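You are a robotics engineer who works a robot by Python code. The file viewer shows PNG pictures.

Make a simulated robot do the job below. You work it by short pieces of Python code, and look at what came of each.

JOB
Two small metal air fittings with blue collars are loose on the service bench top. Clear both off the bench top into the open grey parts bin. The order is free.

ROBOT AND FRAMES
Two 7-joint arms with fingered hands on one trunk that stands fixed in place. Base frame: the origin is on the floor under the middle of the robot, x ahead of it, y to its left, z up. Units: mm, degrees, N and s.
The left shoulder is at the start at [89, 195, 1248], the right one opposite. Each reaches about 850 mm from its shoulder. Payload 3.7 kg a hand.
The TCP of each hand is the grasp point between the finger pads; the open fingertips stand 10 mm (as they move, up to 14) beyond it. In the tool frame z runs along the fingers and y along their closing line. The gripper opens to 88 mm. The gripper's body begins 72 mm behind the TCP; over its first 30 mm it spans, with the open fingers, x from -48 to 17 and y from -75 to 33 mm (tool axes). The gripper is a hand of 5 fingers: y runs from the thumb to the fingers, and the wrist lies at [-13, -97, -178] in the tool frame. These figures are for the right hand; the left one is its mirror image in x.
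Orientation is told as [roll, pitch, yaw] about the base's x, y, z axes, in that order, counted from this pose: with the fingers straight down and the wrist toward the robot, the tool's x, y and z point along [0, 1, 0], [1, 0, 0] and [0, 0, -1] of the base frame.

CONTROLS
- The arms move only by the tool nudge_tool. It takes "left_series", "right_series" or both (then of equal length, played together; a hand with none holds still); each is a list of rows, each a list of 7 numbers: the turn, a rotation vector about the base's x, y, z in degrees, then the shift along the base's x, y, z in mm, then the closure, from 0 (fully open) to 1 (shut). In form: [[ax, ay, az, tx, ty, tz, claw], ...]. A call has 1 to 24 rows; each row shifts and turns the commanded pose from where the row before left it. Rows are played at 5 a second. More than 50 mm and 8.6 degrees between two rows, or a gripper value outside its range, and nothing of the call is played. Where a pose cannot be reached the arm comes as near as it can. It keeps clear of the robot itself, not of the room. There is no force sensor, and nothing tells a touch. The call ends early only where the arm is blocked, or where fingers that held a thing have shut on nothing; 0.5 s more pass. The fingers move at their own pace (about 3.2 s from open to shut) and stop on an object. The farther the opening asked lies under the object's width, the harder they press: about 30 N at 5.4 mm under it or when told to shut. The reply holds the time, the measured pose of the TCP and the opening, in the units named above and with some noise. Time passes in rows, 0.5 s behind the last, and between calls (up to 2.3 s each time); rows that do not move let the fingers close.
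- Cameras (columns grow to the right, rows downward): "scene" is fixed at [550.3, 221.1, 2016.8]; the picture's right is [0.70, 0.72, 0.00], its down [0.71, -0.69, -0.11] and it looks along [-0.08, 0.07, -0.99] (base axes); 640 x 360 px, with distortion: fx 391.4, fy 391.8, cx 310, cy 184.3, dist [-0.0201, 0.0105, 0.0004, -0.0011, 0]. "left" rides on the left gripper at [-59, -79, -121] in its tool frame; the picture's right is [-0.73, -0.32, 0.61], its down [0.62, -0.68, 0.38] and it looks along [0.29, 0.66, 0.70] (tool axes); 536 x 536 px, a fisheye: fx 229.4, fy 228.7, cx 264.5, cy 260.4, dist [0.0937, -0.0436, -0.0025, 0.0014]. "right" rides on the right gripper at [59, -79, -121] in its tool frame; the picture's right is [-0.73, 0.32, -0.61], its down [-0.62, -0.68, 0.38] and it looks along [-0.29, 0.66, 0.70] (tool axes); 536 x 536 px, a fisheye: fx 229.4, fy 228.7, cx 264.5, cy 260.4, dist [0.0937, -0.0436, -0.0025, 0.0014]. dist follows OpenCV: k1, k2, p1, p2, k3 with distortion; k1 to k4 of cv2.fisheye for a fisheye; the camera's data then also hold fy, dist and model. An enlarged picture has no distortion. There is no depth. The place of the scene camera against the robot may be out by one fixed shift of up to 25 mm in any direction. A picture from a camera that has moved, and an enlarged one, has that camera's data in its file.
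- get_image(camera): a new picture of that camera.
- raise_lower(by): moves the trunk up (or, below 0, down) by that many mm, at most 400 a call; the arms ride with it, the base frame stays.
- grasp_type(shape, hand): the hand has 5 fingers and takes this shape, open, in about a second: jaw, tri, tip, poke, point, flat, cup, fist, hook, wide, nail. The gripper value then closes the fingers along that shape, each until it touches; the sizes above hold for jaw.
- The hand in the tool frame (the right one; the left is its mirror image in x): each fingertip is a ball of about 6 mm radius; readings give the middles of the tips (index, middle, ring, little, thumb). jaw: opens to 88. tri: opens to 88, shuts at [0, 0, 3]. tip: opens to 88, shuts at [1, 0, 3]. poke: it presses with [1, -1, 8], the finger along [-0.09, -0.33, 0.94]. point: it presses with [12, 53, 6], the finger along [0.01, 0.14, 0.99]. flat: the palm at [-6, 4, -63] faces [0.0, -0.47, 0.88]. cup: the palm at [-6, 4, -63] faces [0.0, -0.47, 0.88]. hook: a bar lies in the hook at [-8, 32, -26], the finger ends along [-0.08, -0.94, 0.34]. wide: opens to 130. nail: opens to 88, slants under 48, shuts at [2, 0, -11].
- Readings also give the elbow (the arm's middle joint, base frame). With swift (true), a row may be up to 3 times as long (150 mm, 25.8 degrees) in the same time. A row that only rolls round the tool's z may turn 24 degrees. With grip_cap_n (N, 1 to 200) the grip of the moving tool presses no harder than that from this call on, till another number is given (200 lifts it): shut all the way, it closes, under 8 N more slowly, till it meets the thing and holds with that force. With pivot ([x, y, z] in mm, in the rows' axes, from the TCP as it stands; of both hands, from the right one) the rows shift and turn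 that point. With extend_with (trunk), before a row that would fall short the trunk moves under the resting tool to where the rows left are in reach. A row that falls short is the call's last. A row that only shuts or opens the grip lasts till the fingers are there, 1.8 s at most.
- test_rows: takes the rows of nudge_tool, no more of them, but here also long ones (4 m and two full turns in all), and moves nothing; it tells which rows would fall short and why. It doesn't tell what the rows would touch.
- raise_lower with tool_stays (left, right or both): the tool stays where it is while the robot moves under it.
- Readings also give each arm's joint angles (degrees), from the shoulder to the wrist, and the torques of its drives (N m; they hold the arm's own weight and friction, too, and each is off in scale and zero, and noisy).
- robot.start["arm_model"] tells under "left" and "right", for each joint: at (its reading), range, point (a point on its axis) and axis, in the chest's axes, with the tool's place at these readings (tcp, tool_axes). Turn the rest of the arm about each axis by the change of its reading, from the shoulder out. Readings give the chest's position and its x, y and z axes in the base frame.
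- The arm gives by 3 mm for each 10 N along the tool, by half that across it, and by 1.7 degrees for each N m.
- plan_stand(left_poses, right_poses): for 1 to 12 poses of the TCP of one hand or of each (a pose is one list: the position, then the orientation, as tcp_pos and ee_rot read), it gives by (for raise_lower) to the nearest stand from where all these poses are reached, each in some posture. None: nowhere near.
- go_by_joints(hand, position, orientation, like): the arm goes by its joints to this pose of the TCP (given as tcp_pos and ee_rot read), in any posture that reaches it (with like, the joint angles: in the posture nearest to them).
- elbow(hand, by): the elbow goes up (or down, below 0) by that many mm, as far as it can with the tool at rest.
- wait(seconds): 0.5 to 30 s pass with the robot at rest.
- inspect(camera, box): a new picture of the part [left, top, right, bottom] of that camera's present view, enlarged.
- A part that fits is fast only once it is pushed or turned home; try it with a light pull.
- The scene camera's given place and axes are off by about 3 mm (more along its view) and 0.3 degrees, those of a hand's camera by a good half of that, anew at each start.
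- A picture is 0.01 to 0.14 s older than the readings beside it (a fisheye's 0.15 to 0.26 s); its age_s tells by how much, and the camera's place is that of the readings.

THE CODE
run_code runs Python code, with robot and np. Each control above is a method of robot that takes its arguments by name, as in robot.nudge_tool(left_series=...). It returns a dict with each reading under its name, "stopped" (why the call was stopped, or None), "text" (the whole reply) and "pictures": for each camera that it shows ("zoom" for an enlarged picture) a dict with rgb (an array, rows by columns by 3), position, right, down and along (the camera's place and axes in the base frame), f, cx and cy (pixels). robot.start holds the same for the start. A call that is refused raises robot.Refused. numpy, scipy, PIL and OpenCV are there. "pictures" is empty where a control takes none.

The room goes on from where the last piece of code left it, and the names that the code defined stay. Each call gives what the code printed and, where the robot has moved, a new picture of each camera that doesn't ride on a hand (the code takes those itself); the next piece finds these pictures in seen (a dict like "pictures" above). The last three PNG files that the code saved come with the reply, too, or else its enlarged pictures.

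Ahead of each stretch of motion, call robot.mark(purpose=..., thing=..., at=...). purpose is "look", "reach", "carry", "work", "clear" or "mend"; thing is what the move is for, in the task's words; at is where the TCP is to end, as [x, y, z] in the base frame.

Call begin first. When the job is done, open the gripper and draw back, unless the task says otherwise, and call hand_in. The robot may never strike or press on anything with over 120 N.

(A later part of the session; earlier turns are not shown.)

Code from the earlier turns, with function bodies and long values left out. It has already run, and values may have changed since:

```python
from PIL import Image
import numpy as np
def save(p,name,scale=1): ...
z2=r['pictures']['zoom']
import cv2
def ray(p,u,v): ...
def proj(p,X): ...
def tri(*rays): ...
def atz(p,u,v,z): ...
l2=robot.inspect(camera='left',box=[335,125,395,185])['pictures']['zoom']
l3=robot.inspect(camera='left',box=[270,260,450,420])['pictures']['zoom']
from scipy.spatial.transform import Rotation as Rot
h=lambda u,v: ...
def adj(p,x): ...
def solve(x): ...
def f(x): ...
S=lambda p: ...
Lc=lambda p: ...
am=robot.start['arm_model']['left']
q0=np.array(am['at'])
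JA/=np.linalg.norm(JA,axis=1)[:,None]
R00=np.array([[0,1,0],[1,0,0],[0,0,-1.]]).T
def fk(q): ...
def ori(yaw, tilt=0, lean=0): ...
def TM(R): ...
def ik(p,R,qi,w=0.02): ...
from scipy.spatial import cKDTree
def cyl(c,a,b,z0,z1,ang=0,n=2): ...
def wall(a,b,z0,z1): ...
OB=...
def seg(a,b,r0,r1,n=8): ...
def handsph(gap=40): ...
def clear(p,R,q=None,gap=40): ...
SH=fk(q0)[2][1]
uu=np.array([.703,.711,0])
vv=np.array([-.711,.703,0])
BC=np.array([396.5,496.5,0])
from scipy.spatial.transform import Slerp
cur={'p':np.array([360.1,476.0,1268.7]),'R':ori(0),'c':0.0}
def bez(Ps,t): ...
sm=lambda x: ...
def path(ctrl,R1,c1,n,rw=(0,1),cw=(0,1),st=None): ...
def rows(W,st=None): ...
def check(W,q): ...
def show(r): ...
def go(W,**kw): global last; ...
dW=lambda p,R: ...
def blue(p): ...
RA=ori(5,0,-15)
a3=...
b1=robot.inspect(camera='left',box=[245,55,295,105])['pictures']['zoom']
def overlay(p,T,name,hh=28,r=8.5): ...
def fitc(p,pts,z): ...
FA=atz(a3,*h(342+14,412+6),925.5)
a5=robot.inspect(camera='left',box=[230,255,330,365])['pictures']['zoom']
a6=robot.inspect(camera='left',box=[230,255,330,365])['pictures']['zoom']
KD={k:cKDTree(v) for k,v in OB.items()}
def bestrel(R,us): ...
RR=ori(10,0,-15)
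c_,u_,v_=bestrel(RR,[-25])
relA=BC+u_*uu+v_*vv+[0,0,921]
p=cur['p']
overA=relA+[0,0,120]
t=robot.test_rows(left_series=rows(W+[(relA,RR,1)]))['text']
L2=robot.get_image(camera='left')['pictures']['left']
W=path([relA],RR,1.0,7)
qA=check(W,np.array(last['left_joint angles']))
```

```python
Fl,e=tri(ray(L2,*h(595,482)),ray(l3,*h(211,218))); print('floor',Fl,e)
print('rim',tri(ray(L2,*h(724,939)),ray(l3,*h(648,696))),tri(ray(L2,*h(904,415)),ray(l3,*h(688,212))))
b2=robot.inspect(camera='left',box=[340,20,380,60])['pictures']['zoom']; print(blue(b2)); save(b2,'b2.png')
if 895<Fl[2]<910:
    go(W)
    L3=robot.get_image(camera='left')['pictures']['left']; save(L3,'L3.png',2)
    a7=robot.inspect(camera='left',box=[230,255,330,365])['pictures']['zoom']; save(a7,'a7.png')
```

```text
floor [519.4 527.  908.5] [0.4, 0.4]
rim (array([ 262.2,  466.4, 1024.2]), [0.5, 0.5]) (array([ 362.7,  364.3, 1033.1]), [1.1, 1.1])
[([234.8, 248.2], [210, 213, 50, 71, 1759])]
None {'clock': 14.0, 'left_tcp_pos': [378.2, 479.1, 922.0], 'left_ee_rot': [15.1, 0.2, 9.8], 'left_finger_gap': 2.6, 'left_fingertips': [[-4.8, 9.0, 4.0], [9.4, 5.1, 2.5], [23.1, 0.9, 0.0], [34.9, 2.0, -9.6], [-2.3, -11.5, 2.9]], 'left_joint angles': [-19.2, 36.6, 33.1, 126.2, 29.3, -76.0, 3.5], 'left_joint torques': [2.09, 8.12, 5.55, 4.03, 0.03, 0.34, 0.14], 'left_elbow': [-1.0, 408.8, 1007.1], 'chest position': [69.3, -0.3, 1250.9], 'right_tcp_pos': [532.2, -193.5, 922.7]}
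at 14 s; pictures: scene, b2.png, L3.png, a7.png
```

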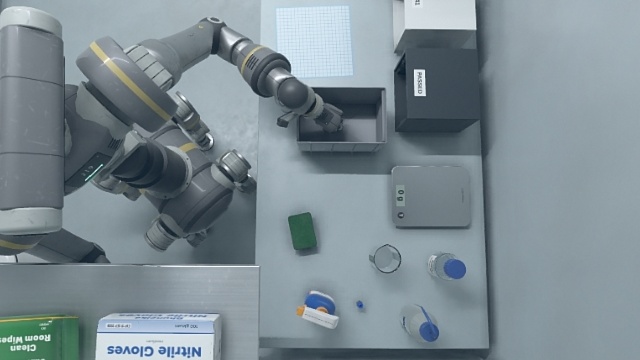

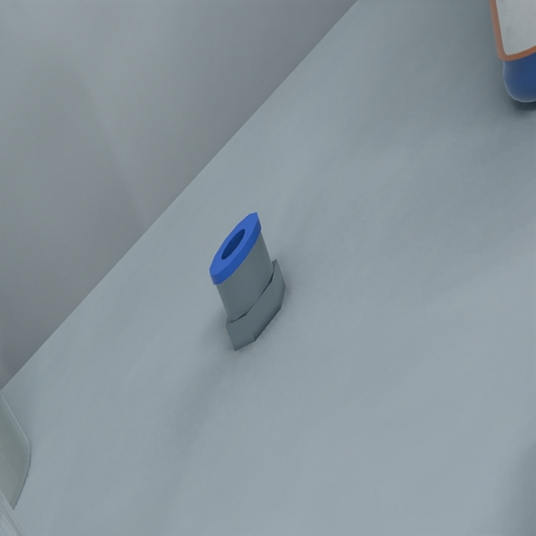

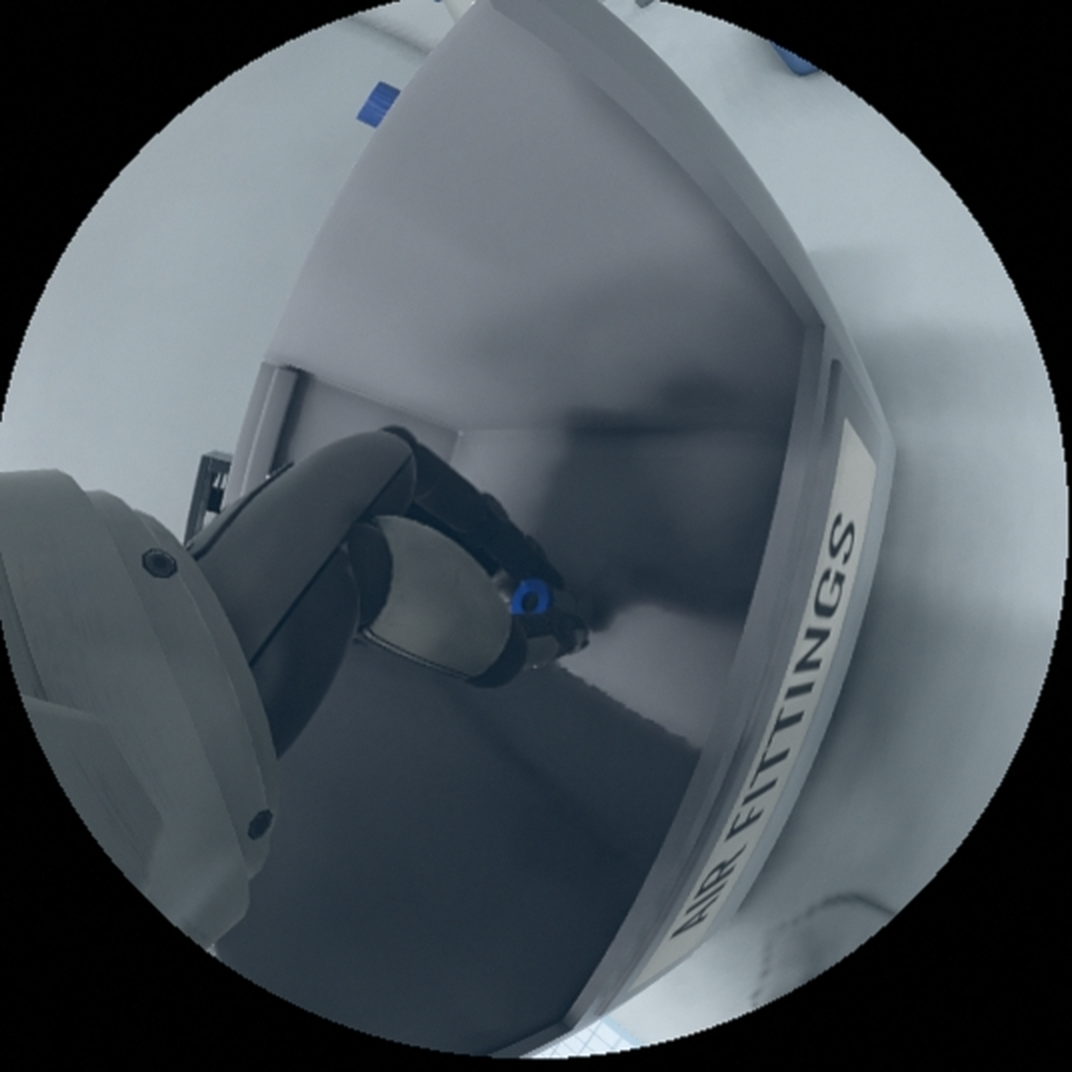

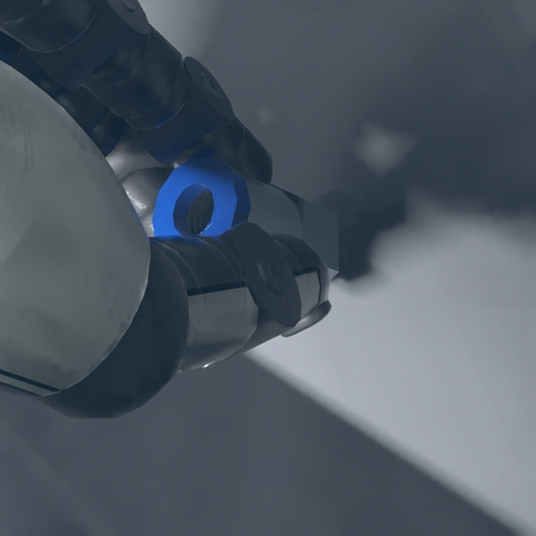

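```python
print('floor',tri(ray(L2,*h(595,482)),ray(l3,*h(211,218)),ray(L3,*h(460,433))))
robot.mark(purpose='clear',thing='near air fitting',at=(relA+[0,0,130]).tolist())
go([(cur['p'],RR,0.57)])
a7=robot.inspect(camera='left',box=[230,255,330,365])['pictures']['zoom']; save(a7,'a7.png')
z4=robot.inspect(camera='scene',box=[330,280,390,330])['pictures']['zoom']; print(blue(z4))
print(tri(ray(b1,213,240),ray(b2,233,244),ray(l2,232,281)))
for p,u in ((b1,(213,240)),(b2,(233,244)),(l2,(232,281)),(S(z2),(322,181))): print(atz(p,*u,926))
gB=np.array([792,185,917])
for yaw in (-20,-25,-30,-35):
  for tilt in (5,8,11):
    print(yaw,tilt,[(lean,round(dW(gB,ori(yaw,tilt,lean))),clear(gB,ori(yaw,tilt,lean))['spray'],clear(gB+[0,0,45],ori(yaw,tilt,lean))['spray'],clear(gB,ori(yaw,tilt,lean))['beaker']) for lean in (-8,-4,0,4)])
```

```text
floor (array([520.6, 527.6, 906.7]), [0.6, 0.5, 0.3])
None {'clock': 15.7, 'left_tcp_pos': [378.2, 479.0, 922.2], 'left_ee_rot': [15.1, 0.2, 9.8], 'left_finger_gap': 37.4, 'left_fingertips': [[-5.0, 25.0, 2.6], [10.0, 24.6, 3.5], [22.6, 25.4, 1.2], [36.2, 25.7, -10.5], [0.1, -26.6, 2.9]], 'left_joint angles': [-19.2, 36.7, 33.2, 126.3, 29.3, -76.1, 3.6], 'left_joint torques': [2.55, 8.14, 5.22, 3.76, -0.1, 0.46, 0.09], 'left_elbow': [-1.0, 408.8, 1007.1], 'chest position': [69.4, -0.3, 1250.9], 'right_tcp_pos': [532.2, -193.5, 922.5]}
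[([60.9, 164.0], [0, 104, 140, 117, 10185]), ([321.9, 180.8], [301, 159, 43, 45, 1185]), ([634.3, 270.4], [629, 266, 11, 9, 65])]
(array([781.2, 189.9, 928.4]), [1.4, 2.0, 1.6])
[790.9 190.6 926. ]
[782.2 188.2 926. ]
[786.  187.6 926. ]
[793. 183. 926.]
-20 5 [(-8, 616, 2, 8, 59), (-4, 621, 7, 12, 52), (0, 626, 14, 17, 44), (4, 631, 21, 23, 37)]
-20 8 [(-8, 610, 7, 12, 56), (-4, 615, 12, 17, 49), (0, 620, 18, 22, 41), (4, 625, 24, 28, 33)]
-20 11 [(-8, 605, 9, 17, 53), (-4, 609, 17, 22, 46), (0, 614, 22, 27, 38), (4, 620, 29, 33, 30)]
-25 5 [(-8, 619, 12, 17, 55), (-4, 625, 17, 21, 48), (0, 631, 23, 26, 40), (4, 637, 30, 32, 33)]
-25 8 [(-8, 614, 17, 23, 51), (-4, 619, 22, 27, 44), (0, 625, 28, 32, 37), (4, 632, 34, 37, 29)]
-25 11 [(-8, 608, 19, 28, 48), (-4, 614, 27, 32, 41), (0, 620, 32, 37, 33), (4, 627, 38, 42, 25)]
-30 5 [(-8, 623, 22, 27, 50), (-4, 630, 27, 31, 44), (0, 637, 33, 36, 37), (4, 644, 39, 41, 31)]
-30 8 [(-8, 618, 27, 32, 46), (-4, 625, 32, 36, 40), (0, 632, 37, 41, 33), (4, 639, 43, 47, 26)]
-30 11 [(-8, 613, 29, 38, 43), (-4, 620, 36, 42, 36), (0, 627, 42, 46, 28), (4, 635, 48, 52, 21)]
-35 5 [(-8, 628, 32, 37, 46), (-4, 636, 37, 40, 40), (0, 644, 42, 45, 34), (4, 652, 48, 50, 28)]
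-35 8 [(-8, 623, 37, 42, 42), (-4, 631, 42, 46, 35), (0, 639, 47, 50, 29), (4, 647, 52, 56, 23)]
-35 11 [(-8, 619, 37, 44, 38), (-4, 627, 44, 50, 31), (0, 635, 50, 56, 24), (4, 643, 56, 60, 18)]
at 16 s; pictures: scene, a7.png
```

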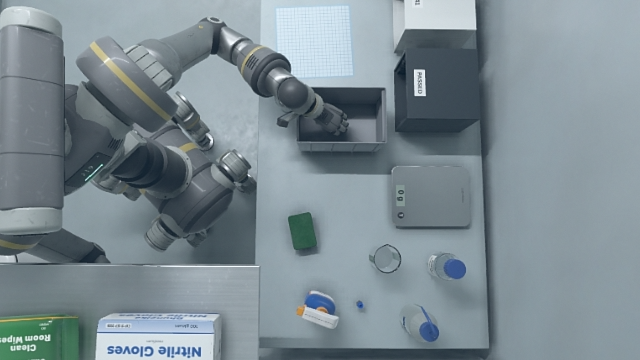

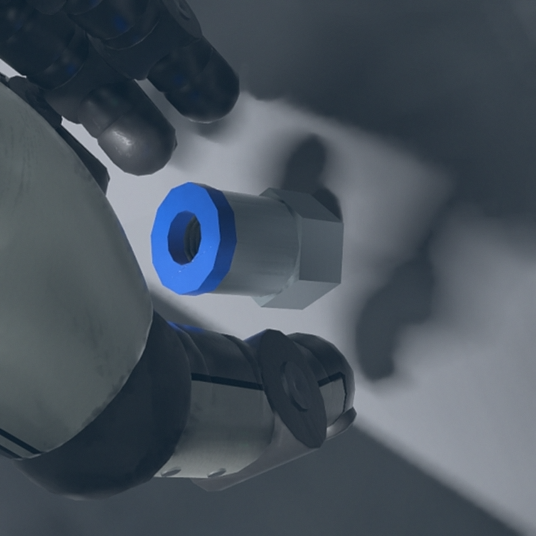

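```python
from scipy.interpolate import CubicSpline
def spath(pts,R1,c1,n,rw=(0,1),cw=(0,1)):
    Ps=np.array([cur['p']]+list(pts),float); d=np.r_[0,np.cumsum(np.linalg.norm(np.diff(Ps,axis=0),axis=1))]
    cs=CubicSpline(d,Ps,bc_type=((1,[0,0,1.]),(1,[0,0,-1.])))
    k=np.arange(n)+.5; v=np.minimum(1,np.minimum(k,n-k)/3); fr=np.cumsum(v)/v.sum()
    sl=Slerp([0,1],Rot.concatenate([cur['R'],R1]))
    return [(cs(a*d[-1]),sl(float(np.clip((a-rw[0])/(rw[1]-rw[0]),0,1))),cur['c']+(c1-cur['c'])*float(np.clip((a-cw[0])/(cw[1]-cw[0]),0,1))) for a in fr]
RB=ori(-28,8,-3); gB=np.array([789,187,917.]); preB=gB+[-2,3,36]
W=spath([relA+[0,0,70],relA+[10,-5,140],[480,430,1095],[640,325,1080],[755,230,1030],preB],RB,0.5,20,rw=(.22,.8),cw=(.3,.6))
qB=check(W,np.array(last['left_joint angles'])); print([round(dW(p,R)) for p,R,c in W], qB)
t=robot.test_rows(left_series=rows(W+[(gB,RB,.5)]))['text']; print(t)
```

```text
[378.9 478.7 927.7] 7 0.0 0.0 {'bin': 25, 'black': 156, 'sponge': 224}
[379.  478.7 947.7] 20 0.0 0.0 {'bin': 27, 'black': 156, 'sponge': 229}
[379.  478.7 981.5] 34 0.0 0.0 {'bin': 29, 'black': 156, 'sponge': 238}
[ 379.6  478.2 1024.4] 43 0.0 0.0 {'bin': 37, 'black': 156, 'sponge': 253}
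[ 389.4  473.5 1061.8] 39 0.0 0.0 {'bin': 46, 'black': 157, 'sponge': 261}
[ 416.7  460.9 1083.6] 37 3.2 0.0 {'bin': 48, 'black': 152, 'sponge': 253}
[ 455.3  442.5 1093. ] 44 4.2 0.0 {'bin': 57, 'black': 142, 'sponge': 235}
[ 495.5  421.6 1095.6] 45 4.2 0.0 {'bin': 66, 'black': 144, 'sponge': 218}
[ 532.1  400.1 1095.1] 42 4.2 0.0 {'bin': 60, 'black': 162, 'beaker': 184}
[ 565.9  378.2 1092.4] 40 4.2 0.0 {'bin': 35, 'beaker': 150, 'black': 188}
[ 597.9  355.8 1087.8] 39 4.2 0.0 {'bin': 22, 'beaker': 119, 'shelf': 175}
[ 629.3  332.9 1082.1] 39 4.2 0.0 {'bin': 22, 'beaker': 94, 'shelf': 158}
[ 661.1  309.5 1075.6] 40 4.2 0.0 {'bin': 38, 'beaker': 76, 'shelf': 145}
[ 692.7  285.5 1067.1] 41 4.2 0.0 {'bin': 28, 'beaker': 66, 'wash': 110}
[ 722.7  260.9 1054.4] 41 4.2 0.0 {'bin': 26, 'beaker': 53, 'wash': 78}
[ 749.7  235.6 1035.3] 42 0.4 0.0 {'bin': 34, 'beaker': 42, 'wash': 60}
[ 771.7  210.4 1007.8] 43 0.0 0.0 {'beaker': 49, 'bin': 50, 'spray': 60}
[783.7 194.7 979. ] 35 0.0 0.0 {'spray': 46, 'beaker': 54, 'wash': 58}
[786.8 190.3 959.7] 20 0.0 0.0 {'spray': 41, 'beaker': 56, 'wash': 58}
[787. 190. 953.] 7 0.0 0.0 {'spray': 41, 'beaker': 55, 'wash': 58}
[341, 333, 322, 313, 312, 325, 346, 370, 393, 415, 438, 462, 489, 517, 545, 568, 589, 603, 609, 611] [ 64.6  15.9 -26.2  47.1  45.5 -55.7 -25.2]
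every row is in reach
left fingertips at the last pose, as now bent (base frame): [[810.0, 171.0, 918.0], [817.0, 185.0, 917.0], [822.0, 196.0, 922.0], [827.0, 207.0, 933.0], [767.0, 200.0, 911.0]]
at 16 s; pictures: scene
```

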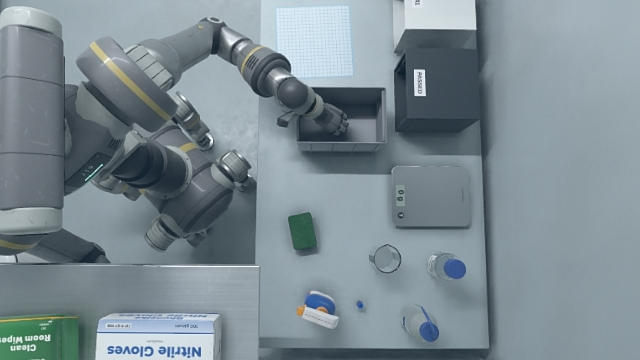

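```python
pts=fk(q0)[2]; L1_=np.linalg.norm(pts[3]-pts[1]); L2_=np.linalg.norm(pts[5]-pts[3])
def worst(p,R,angs=range(0,91,5)):
    Wp=p+TM(R)@[13,-97,-178]; d=np.linalg.norm(Wp-SH); n=(Wp-SH)/d; a=(L1_**2-L2_**2+d*d)/(2*d); r=np.sqrt(max(L1_**2-a*a,0))
    e1=np.array([0,0,-1.])+n*n[2]; e1/=np.linalg.norm(e1); e2=np.cross(n,e1); e2*=np.sign(e2[1])
    C=np.array([s_ for t in np.radians(list(angs)) for E in [SH+a*n+r*(np.cos(t)*e1+np.sin(t)*e2)] for s_ in seg(SH,E,52,45,25)+seg(E,Wp,45,42,25)])
    return [int((KD[k].query(C[:,:3])[0]-C[:,3]).min()) for k in ('bin','shelf')]
print([worst(p,R) for p,R,c in W])
W=spath([relA+[0,0,70],relA+[5,-6,140],[455,410,1110],[610,280,1105],[745,215,1035],preB],RB,0.5,20,rw=(.22,.8),cw=(.3,.6))
print([worst(p,R) for p,R,c in W], worst(gB,RB))
qB=check(W,np.array(last['left_joint angles'])); print([round(dW(p,R)) for p,R,c in W], qB)
t=robot.test_rows(left_series=rows(W+[(gB,RB,.5)]))['text']; print(t)
```

```text
[[28, 328], [39, 328], [54, 328], [62, 328], [58, 328], [46, 327], [33, 305], [23, 279], [16, 257], [11, 236], [11, 216], [10, 198], [9, 180], [13, 163], [21, 148], [34, 128], [50, 111], [61, 104], [64, 105], [64, 107]]
[[28, 328], [40, 328], [54, 328], [62, 329], [59, 328], [48, 327], [36, 299], [24, 268], [14, 240], [10, 213], [15, 188], [14, 167], [11, 150], [13, 138], [18, 129], [29, 116], [46, 106], [60, 103], [64, 105], [64, 107]] [70, 114]
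[378.9 478.7 927.9] 7 0.0 0.0 {'bin': 25, 'black': 156, 'sponge': 224}
[379.1 478.7 948.6] 21 0.0 0.0 {'bin': 26, 'black': 156, 'sponge': 229}
[379.1 478.7 983.4] 35 0.0 0.0 {'bin': 28, 'black': 156, 'sponge': 238}
[ 378.5  478.3 1027.2] 44 0.0 0.0 {'bin': 39, 'black': 156, 'sponge': 255}
[ 385.9  470.9 1065.6] 40 0.0 0.0 {'bin': 49, 'black': 163, 'sponge': 262}
[ 408.7  450.9 1091. ] 40 3.2 0.0 {'bin': 55, 'black': 166, 'sponge': 252}
[ 440.9  422.7 1105.9] 45 4.2 0.0 {'bin': 69, 'black': 169, 'sponge': 232}
[ 474.5  392.2 1114.3] 46 4.2 0.0 {'bin': 85, 'black': 183, 'sponge': 214}
[ 506.4  362.5 1118.3] 44 4.2 0.0 {'bin': 69, 'shelf': 196, 'sponge': 201}
[ 537.6  334.4 1118.2] 42 4.2 0.0 {'bin': 40, 'shelf': 167, 'beaker': 182}
[ 568.9  308.5 1114.4] 41 4.2 0.0 {'bin': 27, 'shelf': 141, 'beaker': 155}
[ 601.3  285.4 1107.3] 40 4.2 0.0 {'bin': 27, 'shelf': 118, 'beaker': 128}
[ 635.7  265.7 1097.2] 41 4.2 0.0 {'bin': 40, 'shelf': 102, 'beaker': 105}
[ 671.1  248.9 1083.6] 42 4.2 0.0 {'bin': 30, 'spray': 86, 'beaker': 87}
[ 705.9  233.5 1065.2] 42 4.2 0.0 {'bin': 24, 'spray': 65, 'beaker': 71}
[ 738.4  218.3 1041.1] 43 0.4 0.0 {'bin': 30, 'spray': 56, 'beaker': 61}
[ 766.6  202.9 1010.2] 45 0.0 0.0 {'bin': 46, 'spray': 51, 'beaker': 58}
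[782.5 193.  979.9] 36 0.0 0.0 {'spray': 46, 'beaker': 56, 'wash': 60}
[786.7 190.2 959.9] 21 0.0 0.0 {'spray': 41, 'beaker': 56, 'wash': 58}
[787. 190. 953.] 7 0.0 0.0 {'spray': 41, 'beaker': 55, 'wash': 58}
[341, 333, 321, 311, 308, 313, 324, 338, 354, 373, 396, 422, 453, 487, 522, 553, 582, 601, 609, 611] [ 65.   16.7 -28.4  47.1  47.1 -55.1 -24.4]
every row is in reach
left fingertips at the last pose, as now bent (base frame): [[810.0, 171.0, 917.0], [817.0, 185.0, 917.0], [822.0, 196.0, 922.0], [828.0, 207.0, 933.0], [767.0, 199.0, 911.0]]
at 16 s; pictures: scene
```

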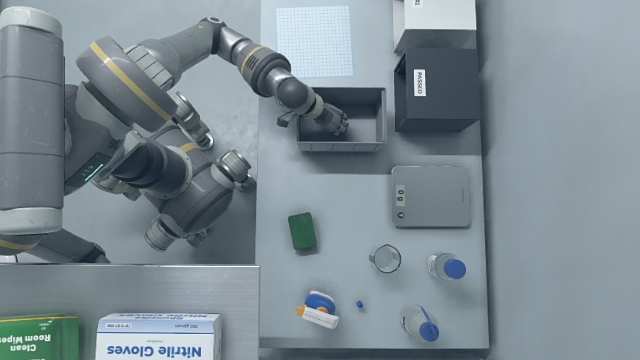

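```python
W=spath([relA+[0,0,70],relA+[3,-4,140],[450,405,1140],[610,275,1150],[750,210,1060],preB],RB,0.5,21,rw=(.3,.85),cw=(.3,.6))
wc=[worst(p,R) for p,R,c in W]; print(wc)
qB=check(W,np.array(last['left_joint angles']))
t=robot.test_rows(left_series=rows(W+[(gB,RB,.5)]))['text']; print(t)
ok=t.startswith('every row') and min(min(w) for w in wc)>=20 and max(np.linalg.norm(r[3:6]) for r in rows(W))<50 and min(min(clear(p,R).values()) for p,R,c in W)>=22
print(ok)
if ok:
    robot.mark(purpose='reach',thing='far air fitting',at=gB.tolist())
    go(W)
    L4=robot.get_image(camera='left')['pictures']['left']; save(L4,'L4.png',2)
    u=proj(L4,gB)[0]; print(u)
    b3=robot.inspect(camera='left',box=[int(u[0]-45),int(u[1]-45),int(u[0]+45),int(u[1]+45)])['pictures']['zoom']; overlay(b3,np.array([789,187,926.]),'ov.png',25,8)
```

```text
[[28, 328], [40, 328], [55, 328], [62, 329], [59, 328], [47, 325], [29, 293], [13, 264], [11, 236], [14, 208], [12, 183], [13, 160], [17, 140], [21, 124], [29, 115], [37, 109], [48, 105], [57, 100], [63, 101], [64, 105], [64, 107]]
[378.9 478.7 928.1] 7 0.0 0.0 {'bin': 25, 'black': 156, 'sponge': 224}
[379.1 478.6 949.2] 21 0.0 0.0 {'bin': 26, 'black': 156, 'sponge': 229}
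[379.  478.6 984.7] 35 0.0 0.0 {'bin': 28, 'black': 156, 'sponge': 239}
[ 378.4  478.8 1028.3] 44 0.0 0.0 {'bin': 40, 'black': 156, 'sponge': 256}
[ 384.   472.4 1068.7] 41 0.0 0.0 {'bin': 53, 'black': 164, 'sponge': 266}
[ 401.6  454.  1101.2] 41 0.0 0.0 {'bin': 67, 'black': 172, 'sponge': 264}
[ 427.7  427.3 1126.1] 45 0.4 0.0 {'bin': 90, 'black': 181, 'shelf': 253}
[ 457.9  397.3 1143.9] 46 4.2 0.0 {'bin': 110, 'black': 195, 'shelf': 225}
[ 489.1  367.6 1155.4] 45 4.2 0.0 {'bin': 134, 'shelf': 198, 'black': 216}
[ 521.2  339.1 1160.8] 43 4.2 0.0 {'bin': 161, 'shelf': 171, 'beaker': 222}
[ 554.4  312.3 1160.7] 43 4.2 0.0 {'shelf': 144, 'bin': 189, 'beaker': 200}
[ 588.8  288.1 1155.5] 42 4.2 0.0 {'shelf': 119, 'spray': 168, 'beaker': 178}
[ 624.6  266.8 1145.4] 43 4.2 0.0 {'shelf': 97, 'spray': 131, 'beaker': 155}
[ 661.   248.7 1130.6] 43 4.2 0.0 {'shelf': 83, 'spray': 96, 'beaker': 134}
[ 696.1  233.2 1110.5] 43 4.2 0.0 {'spray': 69, 'shelf': 82, 'beaker': 114}
[ 728.1  219.7 1084.8] 43 4.2 0.0 {'spray': 56, 'wash': 87, 'shelf': 94}
[ 754.9  207.6 1053. ] 43 3.3 0.0 {'spray': 50, 'beaker': 73, 'wash': 74}
[ 774.7  197.3 1015.4] 44 0.0 27.8 {'spray': 49, 'beaker': 64, 'wash': 67}
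[784.5 191.6 981.2] 36 0.0 51.3 {'spray': 43, 'beaker': 58, 'wash': 59}
[786.8 190.1 960.1] 21 0.0 63.9 {'spray': 41, 'beaker': 56, 'wash': 58}
[787. 190. 953.] 7 0.0 67.7 {'spray': 41, 'beaker': 55, 'wash': 58}
every row is in reach
left fingertips at the last pose, as now bent (base frame): [[810.0, 172.0, 918.0], [817.0, 185.0, 918.0], [822.0, 196.0, 922.0], [827.0, 208.0, 933.0], [767.0, 200.0, 911.0]]
False
at 16 s; pictures: scene
```

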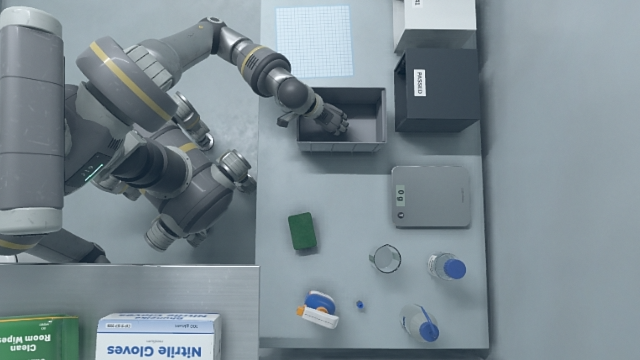

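```python
ax7=np.array(am['tool_axes'])@(-JA[6]); print(ax7*100)
def worst(p,R,angs=range(0,121,5)):
    Wp=p+TM(R)@[13,-97,-178]; d=np.linalg.norm(Wp-SH); n=(Wp-SH)/d; a=(L1_**2-L2_**2+d*d)/(2*d); r=np.sqrt(max(L1_**2-a*a,0))
    e1=np.array([0,0,-1.])+n*n[2]; e1/=np.linalg.norm(e1); e2=np.cross(n,e1); e2*=np.sign(e2[1])
    Es=[(t,SH+a*n+r*(np.cos(np.radians(t))*e1+np.sin(np.radians(t))*e2)) for t in angs]
    Es=[(t,E) for t,E in Es if np.degrees(np.arccos((Wp-E)@(TM(R)@ax7)/L2_))<117]
    C=np.array([s_ for t,E in Es for s_ in seg(SH,E,52,45,25)+seg(E,Wp,45,42,25)])
    return [int((KD[k].query(C[:,:3])[0]-C[:,3]).min()) for k in ('bin','shelf')]+[Es[0][0]]
for z1_,z2_,z3_,rw in ((1110,1105,1035,(.22,.8)),(1115,1125,1050,(.3,.85)),(1125,1135,1055,(.3,.85)),(1140,1150,1060,(.3,.85))):
    W=spath([relA+[0,0,70],relA+[4,-5,140],[452,407,z1_],[610,277,z2_],[748,212,z3_],preB],RB,0.5,21,rw=rw,cw=(.3,.6))
    w=[worst(p,R) for p,R,c in W]; print(z2_,[(a[0],a[2]) for a in w])
```

```text
[ 0.  60.2 79.9]
1105 [(28, 0), (39, 0), (53, 0), (62, 0), (60, 0), (52, 10), (41, 15), (29, 15), (18, 10), (11, 0), (11, 0), (17, 0), (14, 0), (12, 0), (13, 0), (20, 0), (33, 0), (49, 0), (61, 0), (64, 0), (64, 0)]
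1125 [(28, 0), (39, 0), (54, 0), (62, 0), (60, 0), (51, 15), (37, 20), (23, 25), (12, 20), (11, 10), (17, 0), (13, 0), (11, 0), (14, 0), (21, 0), (29, 0), (42, 0), (54, 0), (62, 0), (64, 0), (64, 0)]
1135 [(28, 0), (40, 0), (54, 0), (62, 0), (59, 0), (49, 15), (34, 25), (19, 25), (10, 25), (15, 15), (15, 0), (12, 0), (12, 0), (17, 0), (23, 0), (32, 0), (44, 0), (55, 0), (63, 0), (64, 0), (64, 0)]
1150 [(28, 0), (40, 0), (55, 0), (62, 0), (59, 0), (48, 20), (37, 30), (15, 30), (11, 30), (23, 25), (12, 10), (13, 0), (16, 0), (21, 0), (27, 0), (35, 0), (46, 0), (56, 0), (63, 0), (64, 0), (64, 0)]
at 16 s; pictures: none, as the robot has not moved
```

```python
s9=robot.inspect(camera='scene',box=[140,0,400,160])['pictures']['zoom']
im=cv2.resize(np.ascontiguousarray(s9['rgb']),None,fx=2,fy=2,interpolation=cv2.INTER_CUBIC); ps=S(s9)
pts=fk(np.array(last['left_joint angles']))[2]
for c in seg(pts[1],pts[3],52,45,6)+seg(pts[3],pts[5],45,42,6):
    u=proj(ps,c[:3])[0]*2; cv2.circle(im,(int(u[0]),int(u[1])),int(2*c[3]*ps['f']/((np.array(c[:3])-ps['position'])@ps['along'])),(255,0,0),1)
Image.fromarray(im).save('ov.png')
```

```text
at 16 s; pictures: ov.png
```

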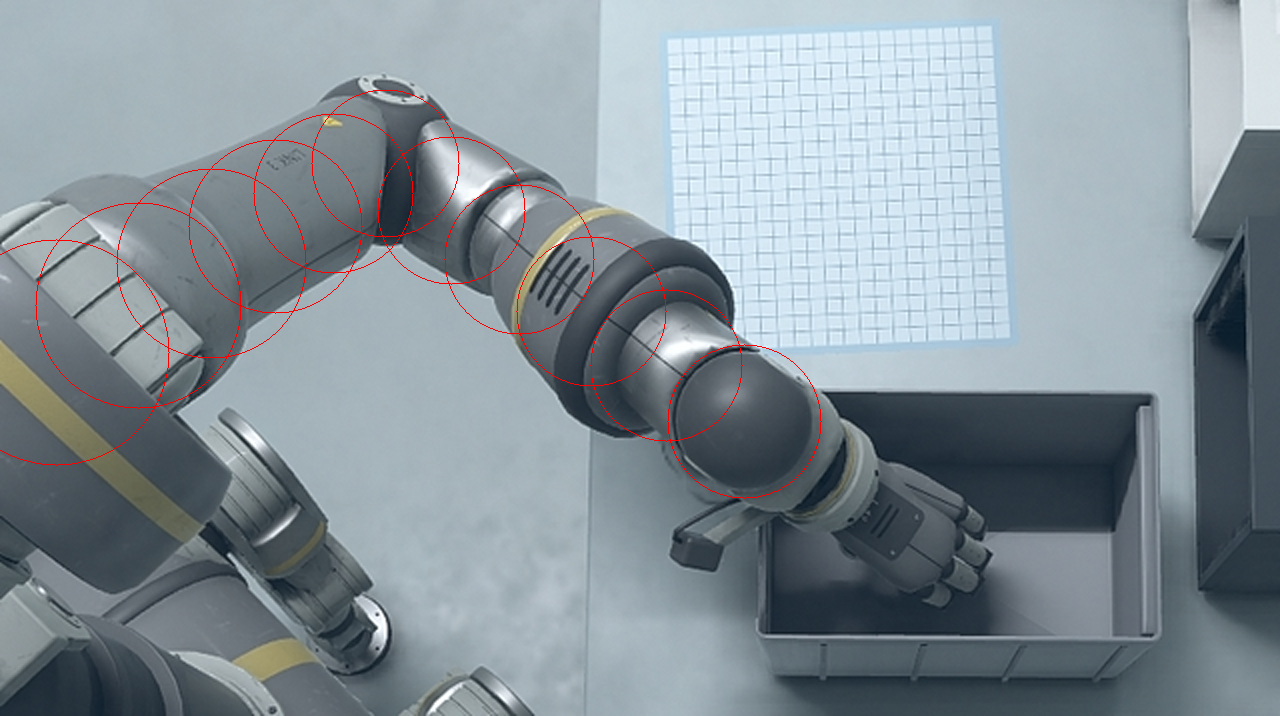

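```python
def armsph(q):
    pts=fk(q)[2]; E=pts[3]; Wp=pts[5]; ax=np.cross(E-SH,Wp-E); ax/=np.linalg.norm(ax)
    return np.array(seg(pts[1],E,54,46,20)+seg(E-22*ax,E+22*ax,42,42,3)+seg(E,E+.4*(Wp-E),45,45,8)+seg(E+.45*(Wp-E),E+.7*(Wp-E),54,64,6)+seg(E+.7*(Wp-E),Wp,42,42,6))
def armclear(q):
    a=armsph(q); return {k:int((KD[k].query(a[:,:3])[0]-a[:,3]).min()) for k in ('bin','shelf','spray','beaker')}
def swiv(q):
    pts=fk(q)[2]; n=pts[5]-SH; n/=np.linalg.norm(n); e1=np.array([0,0,-1.])+n*n[2]; e1/=np.linalg.norm(e1); e2=np.cross(n,e1); e2*=np.sign(e2[1]); v=pts[3]-SH
    return int(np.degrees(np.arctan2(v@e2,v@e1)))
def run(W,q):
    Q=[]
    for p,R,c in W: q,e=ik(p,R,q); Q.append((q,e))
    return Q
g0=np.array([351.8,334,913]); st={'p':np.array([360.1,476.0,1268.7]),'R':ori(0),'c':0}
seenq=[[-32.8,47.1,30.2,141.6,57.7,-61.5,-35.6],[2.5,33.7,1.8,135.5,11.7,-94.8,16.6],[0.7,32.9,0.8,131.7,9.8,-89.3,16.4],[-13.2,47.6,43.3,133,42.6,-94,7.7]]
W1=path([[455,360,1200],g0+[66,-58,120],g0+[11,-14,40]],ori(-50,0,-22),.5,14,rw=(0,.8),st=st); q=run(W1,q0)[-1][0]; print(swiv(q0),q,swiv(q),seenq[0],swiv(np.array(seenq[0])))
st={'p':W1[-1][0],'R':W1[-1][1],'c':0}
W2=path([[405,298,960],[437.5,320.5,943]],ori(5,0,-15),.5,10,st=st); q=run(W2,np.array(seenq[0]))[-1][0]; print(q,swiv(q),seenq[1],swiv(np.array(seenq[1])))
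p=np.array([444.6,323.2,916]); st={'p':p,'R':ori(5,0,-15),'c':0}
W3=path([p+[0,-5,120],p+[0,0,215],relA+[0,0,205],overA],RR,1.0,14,rw=(.2,.9),st=st); q=run(W3,np.array(seenq[2]))[-1][0]; print(q,swiv(q),seenq[3],swiv(np.array(seenq[3])))
qn=np.array(last['left_joint angles']); print(swiv(qn))
for z1_,z2_,z3_,rw in ((1100,1090,1030,(.22,.8)),(1110,1105,1035,(.22,.8)),(1115,1125,1050,(.3,.85)),(1125,1135,1055,(.3,.85)),(1110,1105,1035,(.2,.45))):
    W=spath([relA+[0,0,70],relA+[4,-5,140],[452,407,z1_],[610,277,z2_],[748,212,z3_],preB],RB,0.5,21,rw=rw,cw=(.3,.6))
    print(z2_,[(armclear(q)['bin'],swiv(q)) for q,e in run(W,qn)])
```

```text
39 [-33.7  48.   30.2 141.6  57.4 -60.3 -35.1] 67 [-32.8, 47.1, 30.2, 141.6, 57.7, -61.5, -35.6] 66
[  2.3  30.9   3.6 135.4  10.8 -94.9  13.5] 35 [2.5, 33.7, 1.8, 135.5, 11.7, -94.8, 16.6] 38
[  -2.    38.4   42.1  133.2   36.5 -102.1   -2.3] 34 [-13.2, 47.6, 43.3, 133, 42.6, -94, 7.7] 48
50
1090 [(24, 50), (31, 49), (47, 49), (72, 48), (93, 48), (102, 49), (106, 53), (103, 56), (68, 54), (35, 50), (18, 47), (14, 45), (21, 43), (27, 41), (16, 38), (19, 36), (29, 35), (46, 34), (61, 33), (65, 32), (65, 32)]
1105 [(25, 50), (32, 49), (48, 49), (73, 48), (94, 48), (104, 49), (112, 53), (107, 57), (70, 54), (38, 50), (22, 47), (20, 45), (30, 43), (27, 41), (18, 39), (22, 37), (32, 36), (48, 35), (61, 34), (65, 33), (65, 33)]
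1125 [(25, 50), (32, 49), (48, 49), (74, 48), (95, 48), (106, 51), (118, 57), (94, 57), (55, 53), (31, 49), (26, 46), (36, 44), (38, 42), (26, 41), (25, 39), (31, 37), (41, 36), (53, 35), (62, 34), (65, 33), (65, 33)]
1135 [(25, 50), (32, 49), (49, 49), (75, 48), (96, 48), (109, 51), (125, 58), (101, 58), (60, 53), (38, 49), (34, 46), (43, 44), (41, 43), (30, 41), (29, 39), (34, 38), (44, 36), (54, 35), (62, 35), (65, 34), (65, 34)]
1105 [(25, 50), (32, 49), (48, 49), (73, 48), (94, 48), (103, 47), (105, 48), (103, 50), (84, 50), (51, 48), (24, 46), (15, 43), (23, 41), (29, 40), (18, 38), (22, 37), (32, 36), (48, 34), (61, 33), (65, 33), (65, 33)]
at 16 s; pictures: none, as the robot has not moved
```

```python
W=spath([relA+[0,0,70],relA+[4,-5,140],[452,407,1126],[610,277,1138],[748,212,1058],preB],RB,0.5,21,rw=(.3,.85),cw=(.3,.6))
Q=run(W,qn); print([(armclear(q)['bin'],swiv(q),round(e)) for q,e in Q])
t=robot.test_rows(left_series=rows(W+[(gB,RB,.5)]))['text']; print(t)
ok=t.startswith('every row') and max(np.linalg.norm(r[3:6]) for r in rows(W))<50 and min(min(clear(p,R).values()) for p,R,c in W)>=22
print(ok)
if ok:
    robot.mark(purpose='reach',thing='far air fitting',at=gB.tolist())
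    go(W); print(swiv(np.array(last['left_joint angles'])))
    L4=robot.get_image(camera='left')['pictures']['left']; save(L4,'L4.png',2)
    u=proj(L4,gB)[0]; print(u)
    b3=robot.inspect(camera='left',box=[int(u[0]-45),int(u[1]-45),int(u[0]+45),int(u[1]+45)])['pictures']['zoom']; overlay(b3,np.array([789,187,926.]),'ov.png',25,8)
```

```text
[(25, 50, 0), (32, 49, 0), (49, 49, 0), (75, 48, 0), (97, 48, 0), (109, 51, 0), (126, 58, 0), (101, 58, 0), (60, 53, 0), (38, 49, 0), (35, 46, 0), (45, 44, 0), (41, 43, 0), (31, 41, 0), (31, 39, 0), (36, 38, 0), (45, 36, 0), (55, 35, 0), (63, 35, 0), (65, 34, 0), (65, 34, 0)]
every row is in reach
left fingertips at the last pose, as now bent (base frame): [[810.0, 171.0, 918.0], [817.0, 184.0, 917.0], [822.0, 196.0, 922.0], [828.0, 207.0, 933.0], [767.0, 199.0, 911.0]]
True
None {'clock': 20.5, 'left_tcp_pos': [787.4, 190.6, 954.1], 'left_ee_rot': [3.0, -8.0, -28.1], 'left_finger_gap': 42.9, 'left_fingertips': [[-4.8, 26.4, 2.9], [10.0, 27.4, 4.3], [23.2, 28.3, 0.3], [35.8, 29.7, -10.1], [-0.3, -27.8, 2.8]], 'left_joint angles': [66.3, 18.5, -33.8, 46.9, 51.2, -53.4, -22.8], 'left_joint torques': [22.3, 1.61, 4.02, 5.13, 0.17, 0.45, 0.14], 'left_elbow': [376.2, 283.0, 1103.0], 'chest position': [69.3, -0.2, 1250.9], 'right_tcp_pos': [532.2, -193.5, 922.6]}
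38
[305.5 310.9]
at 21 s; pictures: scene, L4.png, ov.png
```

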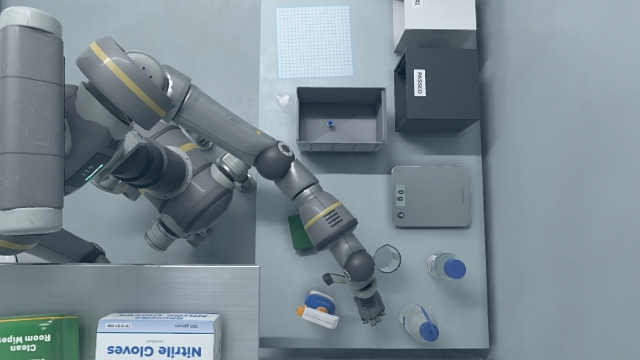

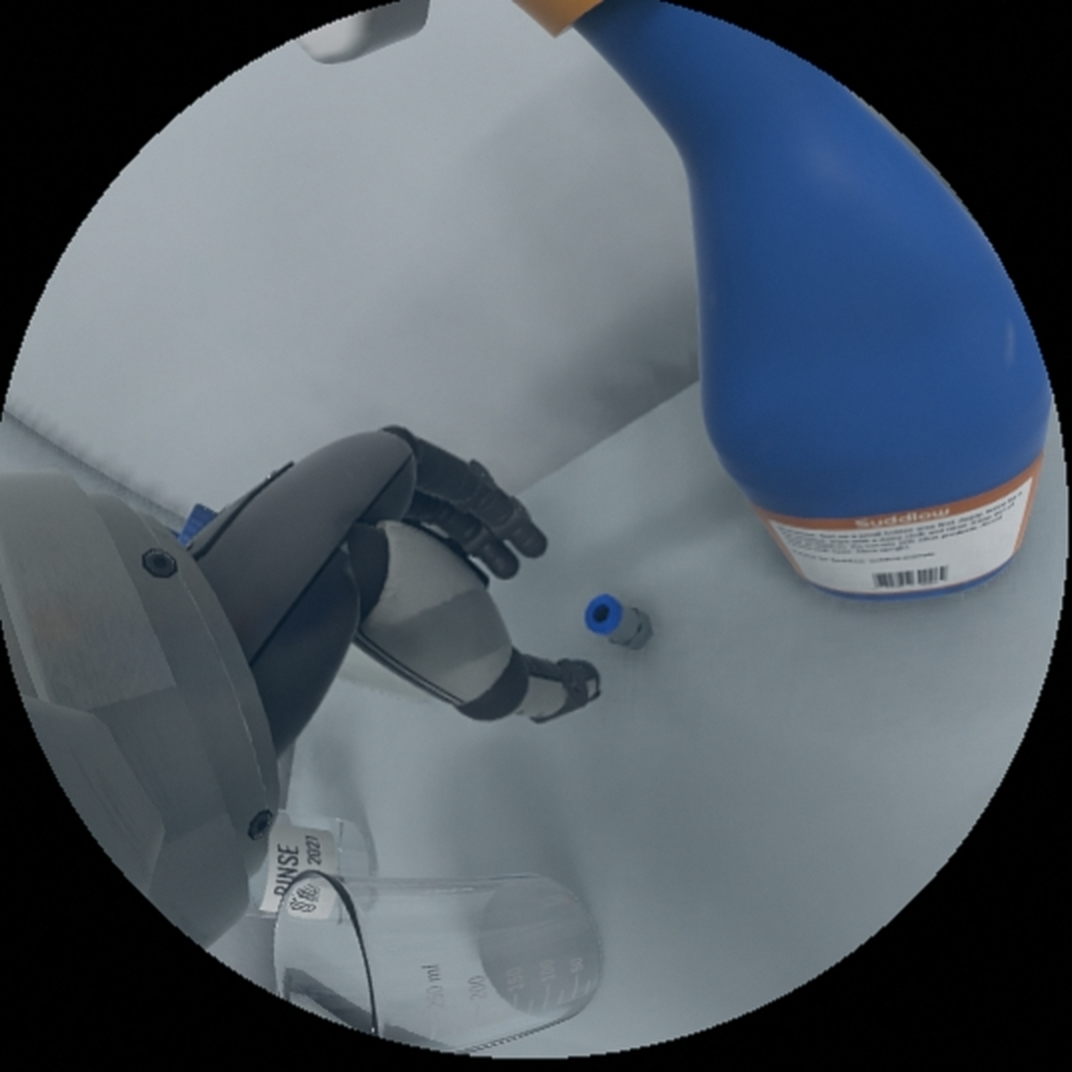

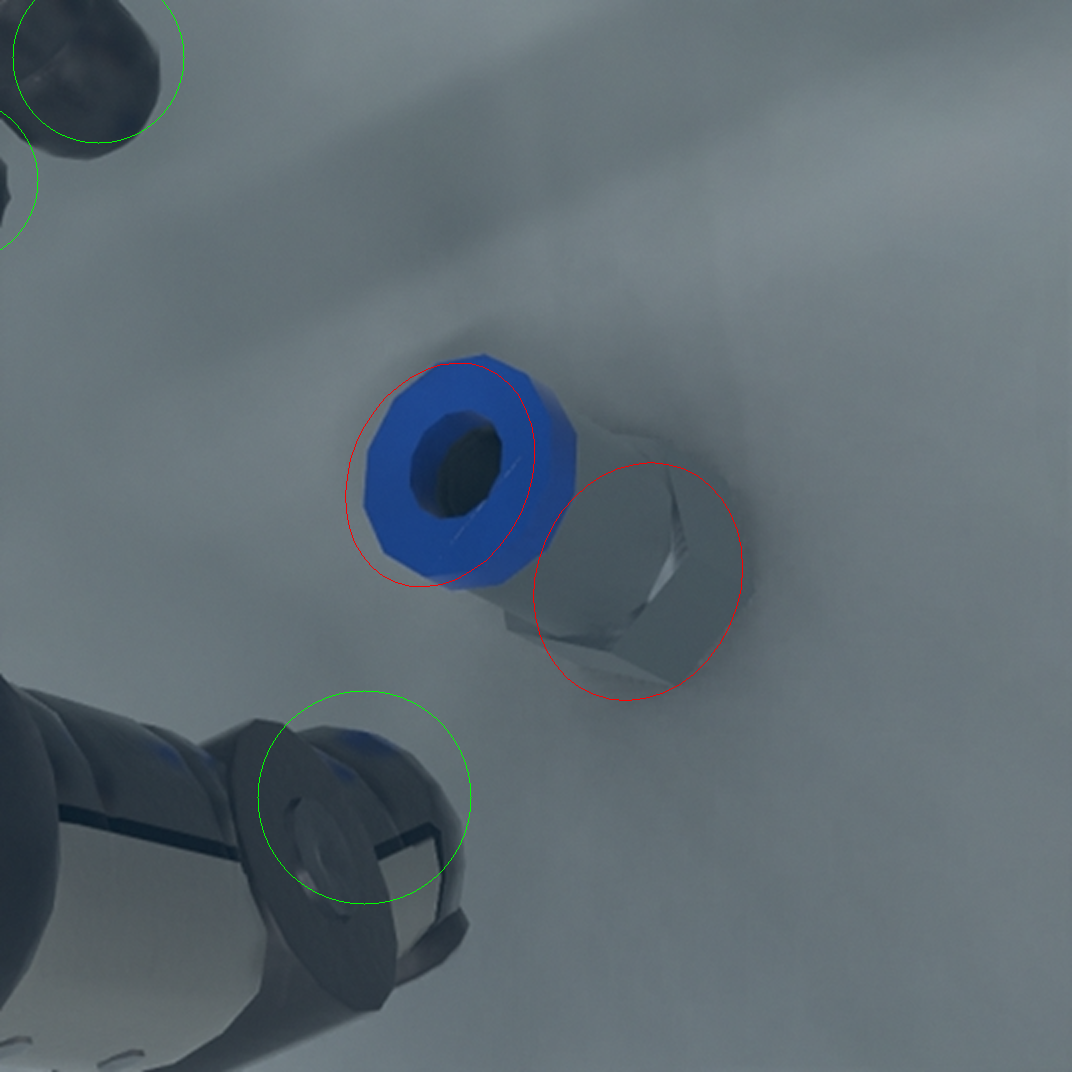

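```python
pb=[h(*u) for u in [(485,354),(438,363),(394,400),(367,453),(363,509),(385,554),(426,577)]]
for z in (924,926,928): print(z,fitc(b3,pb,z),atz(b3,*h(456,465),z))
Ml=Rot.from_euler('xyz',last['left_ee_rot'],degrees=True).as_matrix()@R00
print('cam in tool',Ml.T@(b3['position']-last['left_tcp_pos']))
FB=atz(b3,*h(456+4,465),926); print(FB)
gB=np.array([FB[0],FB[1],916.5])-TM(RB)@[1.2,0,2.8]
off=np.array([0.3,0.5,1.0]); print(gB)
W=path([gB-off+[0,0,18],gB-off],RB,0.5,5); q=check(W,np.array(last['left_joint angles'])); print(armclear(q))
robot.mark(purpose='reach',thing='far air fitting',at=gB.tolist())
go(W)
b4=robot.inspect(camera='left',box=[230,255,330,365])['pictures']['zoom']; overlay(b4,FB,'ov.png',25,8)
```

```text
924 (array([789.7, 185.9]), np.float64(16.23)) [789.6 186.  924. ]
926 (array([788. , 185.9]), np.float64(15.99)) [787.8 185.9 926. ]
928 (array([786.2, 185.8]), np.float64(15.75)) [786.1 185.8 928. ]
cam in tool [ -57.6  -81.4 -122.4]
[787.5 185.7 926. ]
[786.6 184.7 919.2]
[786.9 189.1 950.4] 3 0.0 0.0 {'spray': 40, 'beaker': 56, 'wash': 58}
[786.6 187.  942.5] 8 0.0 0.0 {'spray': 38, 'beaker': 56, 'wash': 60}
[786.3 184.8 929.1] 14 0.0 0.0 {'spray': 34, 'beaker': 48, 'wash': 61}
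[786.3 184.2 920.9] 8 0.0 0.0 {'spray': 32, 'beaker': 43, 'wash': 61}
[786.3 184.2 918.2] 3 0.0 0.0 {'spray': 32, 'beaker': 42, 'wash': 61}
{'bin': 66, 'shelf': 116, 'spray': 76, 'beaker': 64}
None {'clock': 21.8, 'left_tcp_pos': [785.6, 183.1, 917.9], 'left_ee_rot': [3.0, -8.0, -28.1], 'left_finger_gap': 42.9, 'left_fingertips': [[-4.8, 26.4, 2.9], [10.0, 27.4, 4.3], [23.2, 28.3, 0.3], [35.8, 29.7, -10.1], [-0.3, -27.8, 2.8]], 'left_joint angles': [64.5, 16.5, -33.8, 42.9, 51.3, -49.1, -25.3], 'left_joint torques': [22.14, 0.72, 3.7, 4.56, 0.33, 0.61, 0.12], 'left_elbow': [372.8, 273.7, 1093.4], 'chest position': [69.4, -0.2, 1250.8], 'right_tcp_pos': [532.2, -193.5, 922.6]}
at 22 s; pictures: scene, ov.png
```

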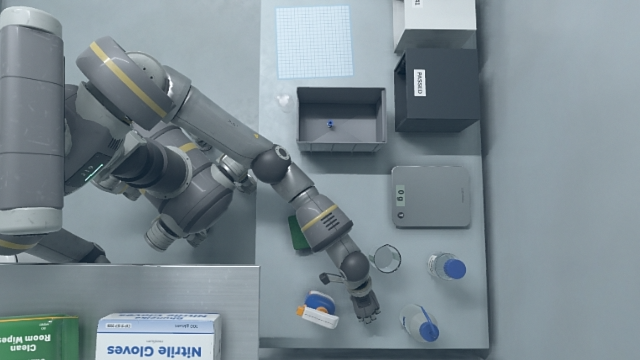

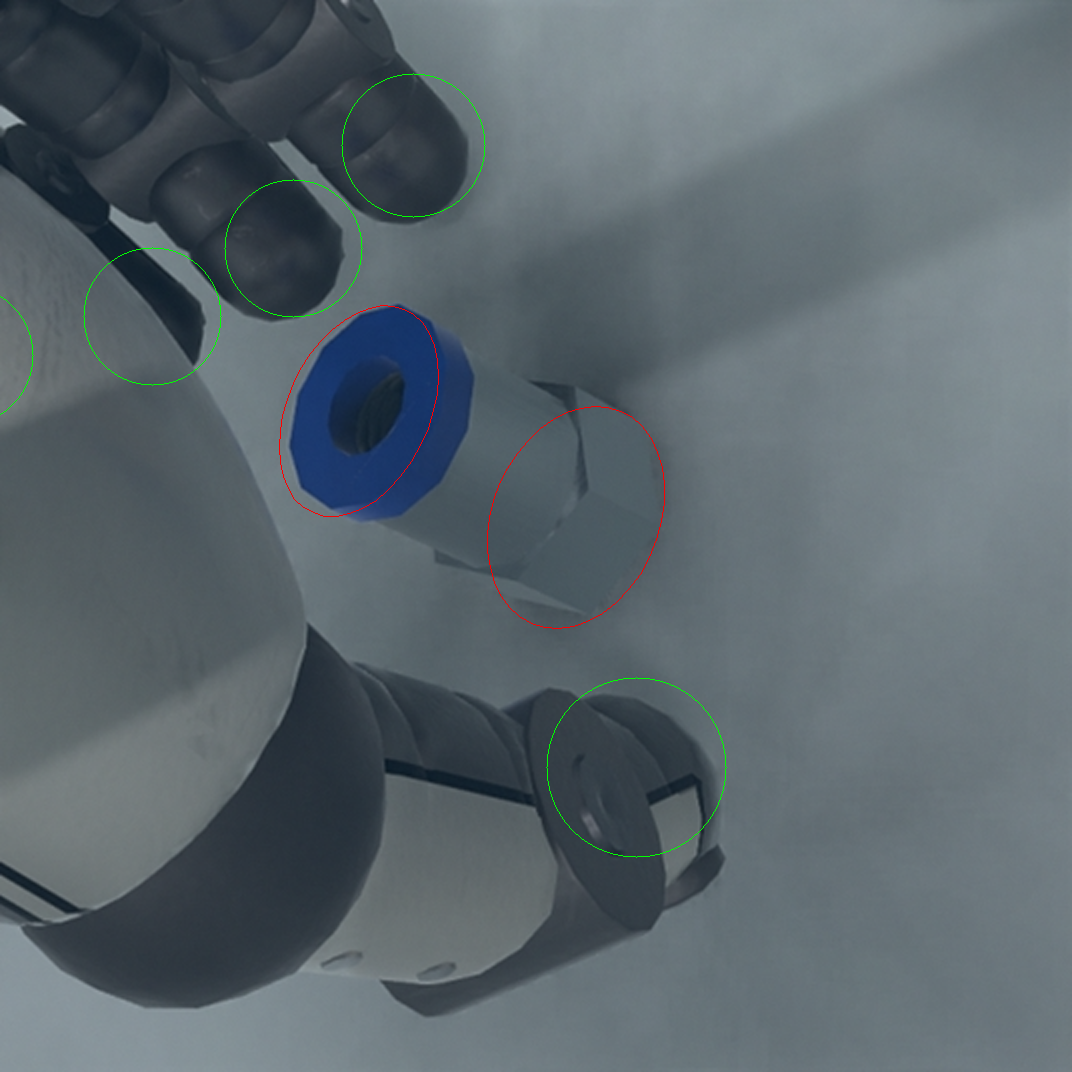

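```python
def intool(p,R,u,z):
    X=atz(p,*u,z); M=TM(R); T=M.T@(X-p['position'])+[-59,-79,-121]; d=M.T@[0,0,-1.]; return T, T+d*(3-T[2])/d[2]
print(intool(a5,RA,h(381,446),925.5), fitc(a5,[h(*u) for u in [(386,335),(350,353),(322,398),(313,455),(320,508),(343,547),(452,435)]],925.5))
T,c=intool(b4,RB,h(366,406),926); print(T,c, fitc(b4,[h(*u) for u in [(400,305),(363,311),(324,344),(297,392),(289,445),(302,486),(333,508)]],926))
dv=np.array([c[0]-1.2,c[1]+0.5,0]); print(dv)
if np.linalg.norm(dv)<6:
    pB=cur['p']+TM(RB)@dv*0.8
    go([(pB,RB,0.56),(pB,RB,1.0)],grip_cap_n=10)
    b5=robot.inspect(camera='left',box=[230,255,330,365])['pictures']['zoom']; save(b5,'b5.png',2)
```

```text
(array([ 1.8, -1.3, -7.6]), array([-1. , -1.3,  3. ])) (array([443. , 322.9]), np.float64(15.82))
[ 1.4  2.2 -7.6] [0.8 0.7 3. ] (array([787. , 185.1]), np.float64(15.43))
[-0.4  1.2  0. ]
None {'clock': 24.2, 'left_tcp_pos': [788.0, 183.7, 916.8], 'left_ee_rot': [3.0, -8.0, -28.1], 'left_finger_gap': 6.5, 'left_fingertips': [[-4.5, 8.6, 4.3], [10.2, 9.2, 3.9], [22.8, 1.9, 0.3], [36.0, 3.3, -10.1], [-1.6, -10.1, 2.3]], 'left_joint angles': [64.9, 16.2, -33.7, 42.2, 51.4, -49.0, -25.7], 'left_joint torques': [22.56, 1.3, 3.59, 4.66, 0.29, 0.6, 0.11], 'left_elbow': [371.8, 270.7, 1094.4], 'chest position': [69.4, -0.3, 1250.8], 'right_tcp_pos': [532.2, -193.5, 922.5]}
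at 24 s; pictures: scene, b5.png
```

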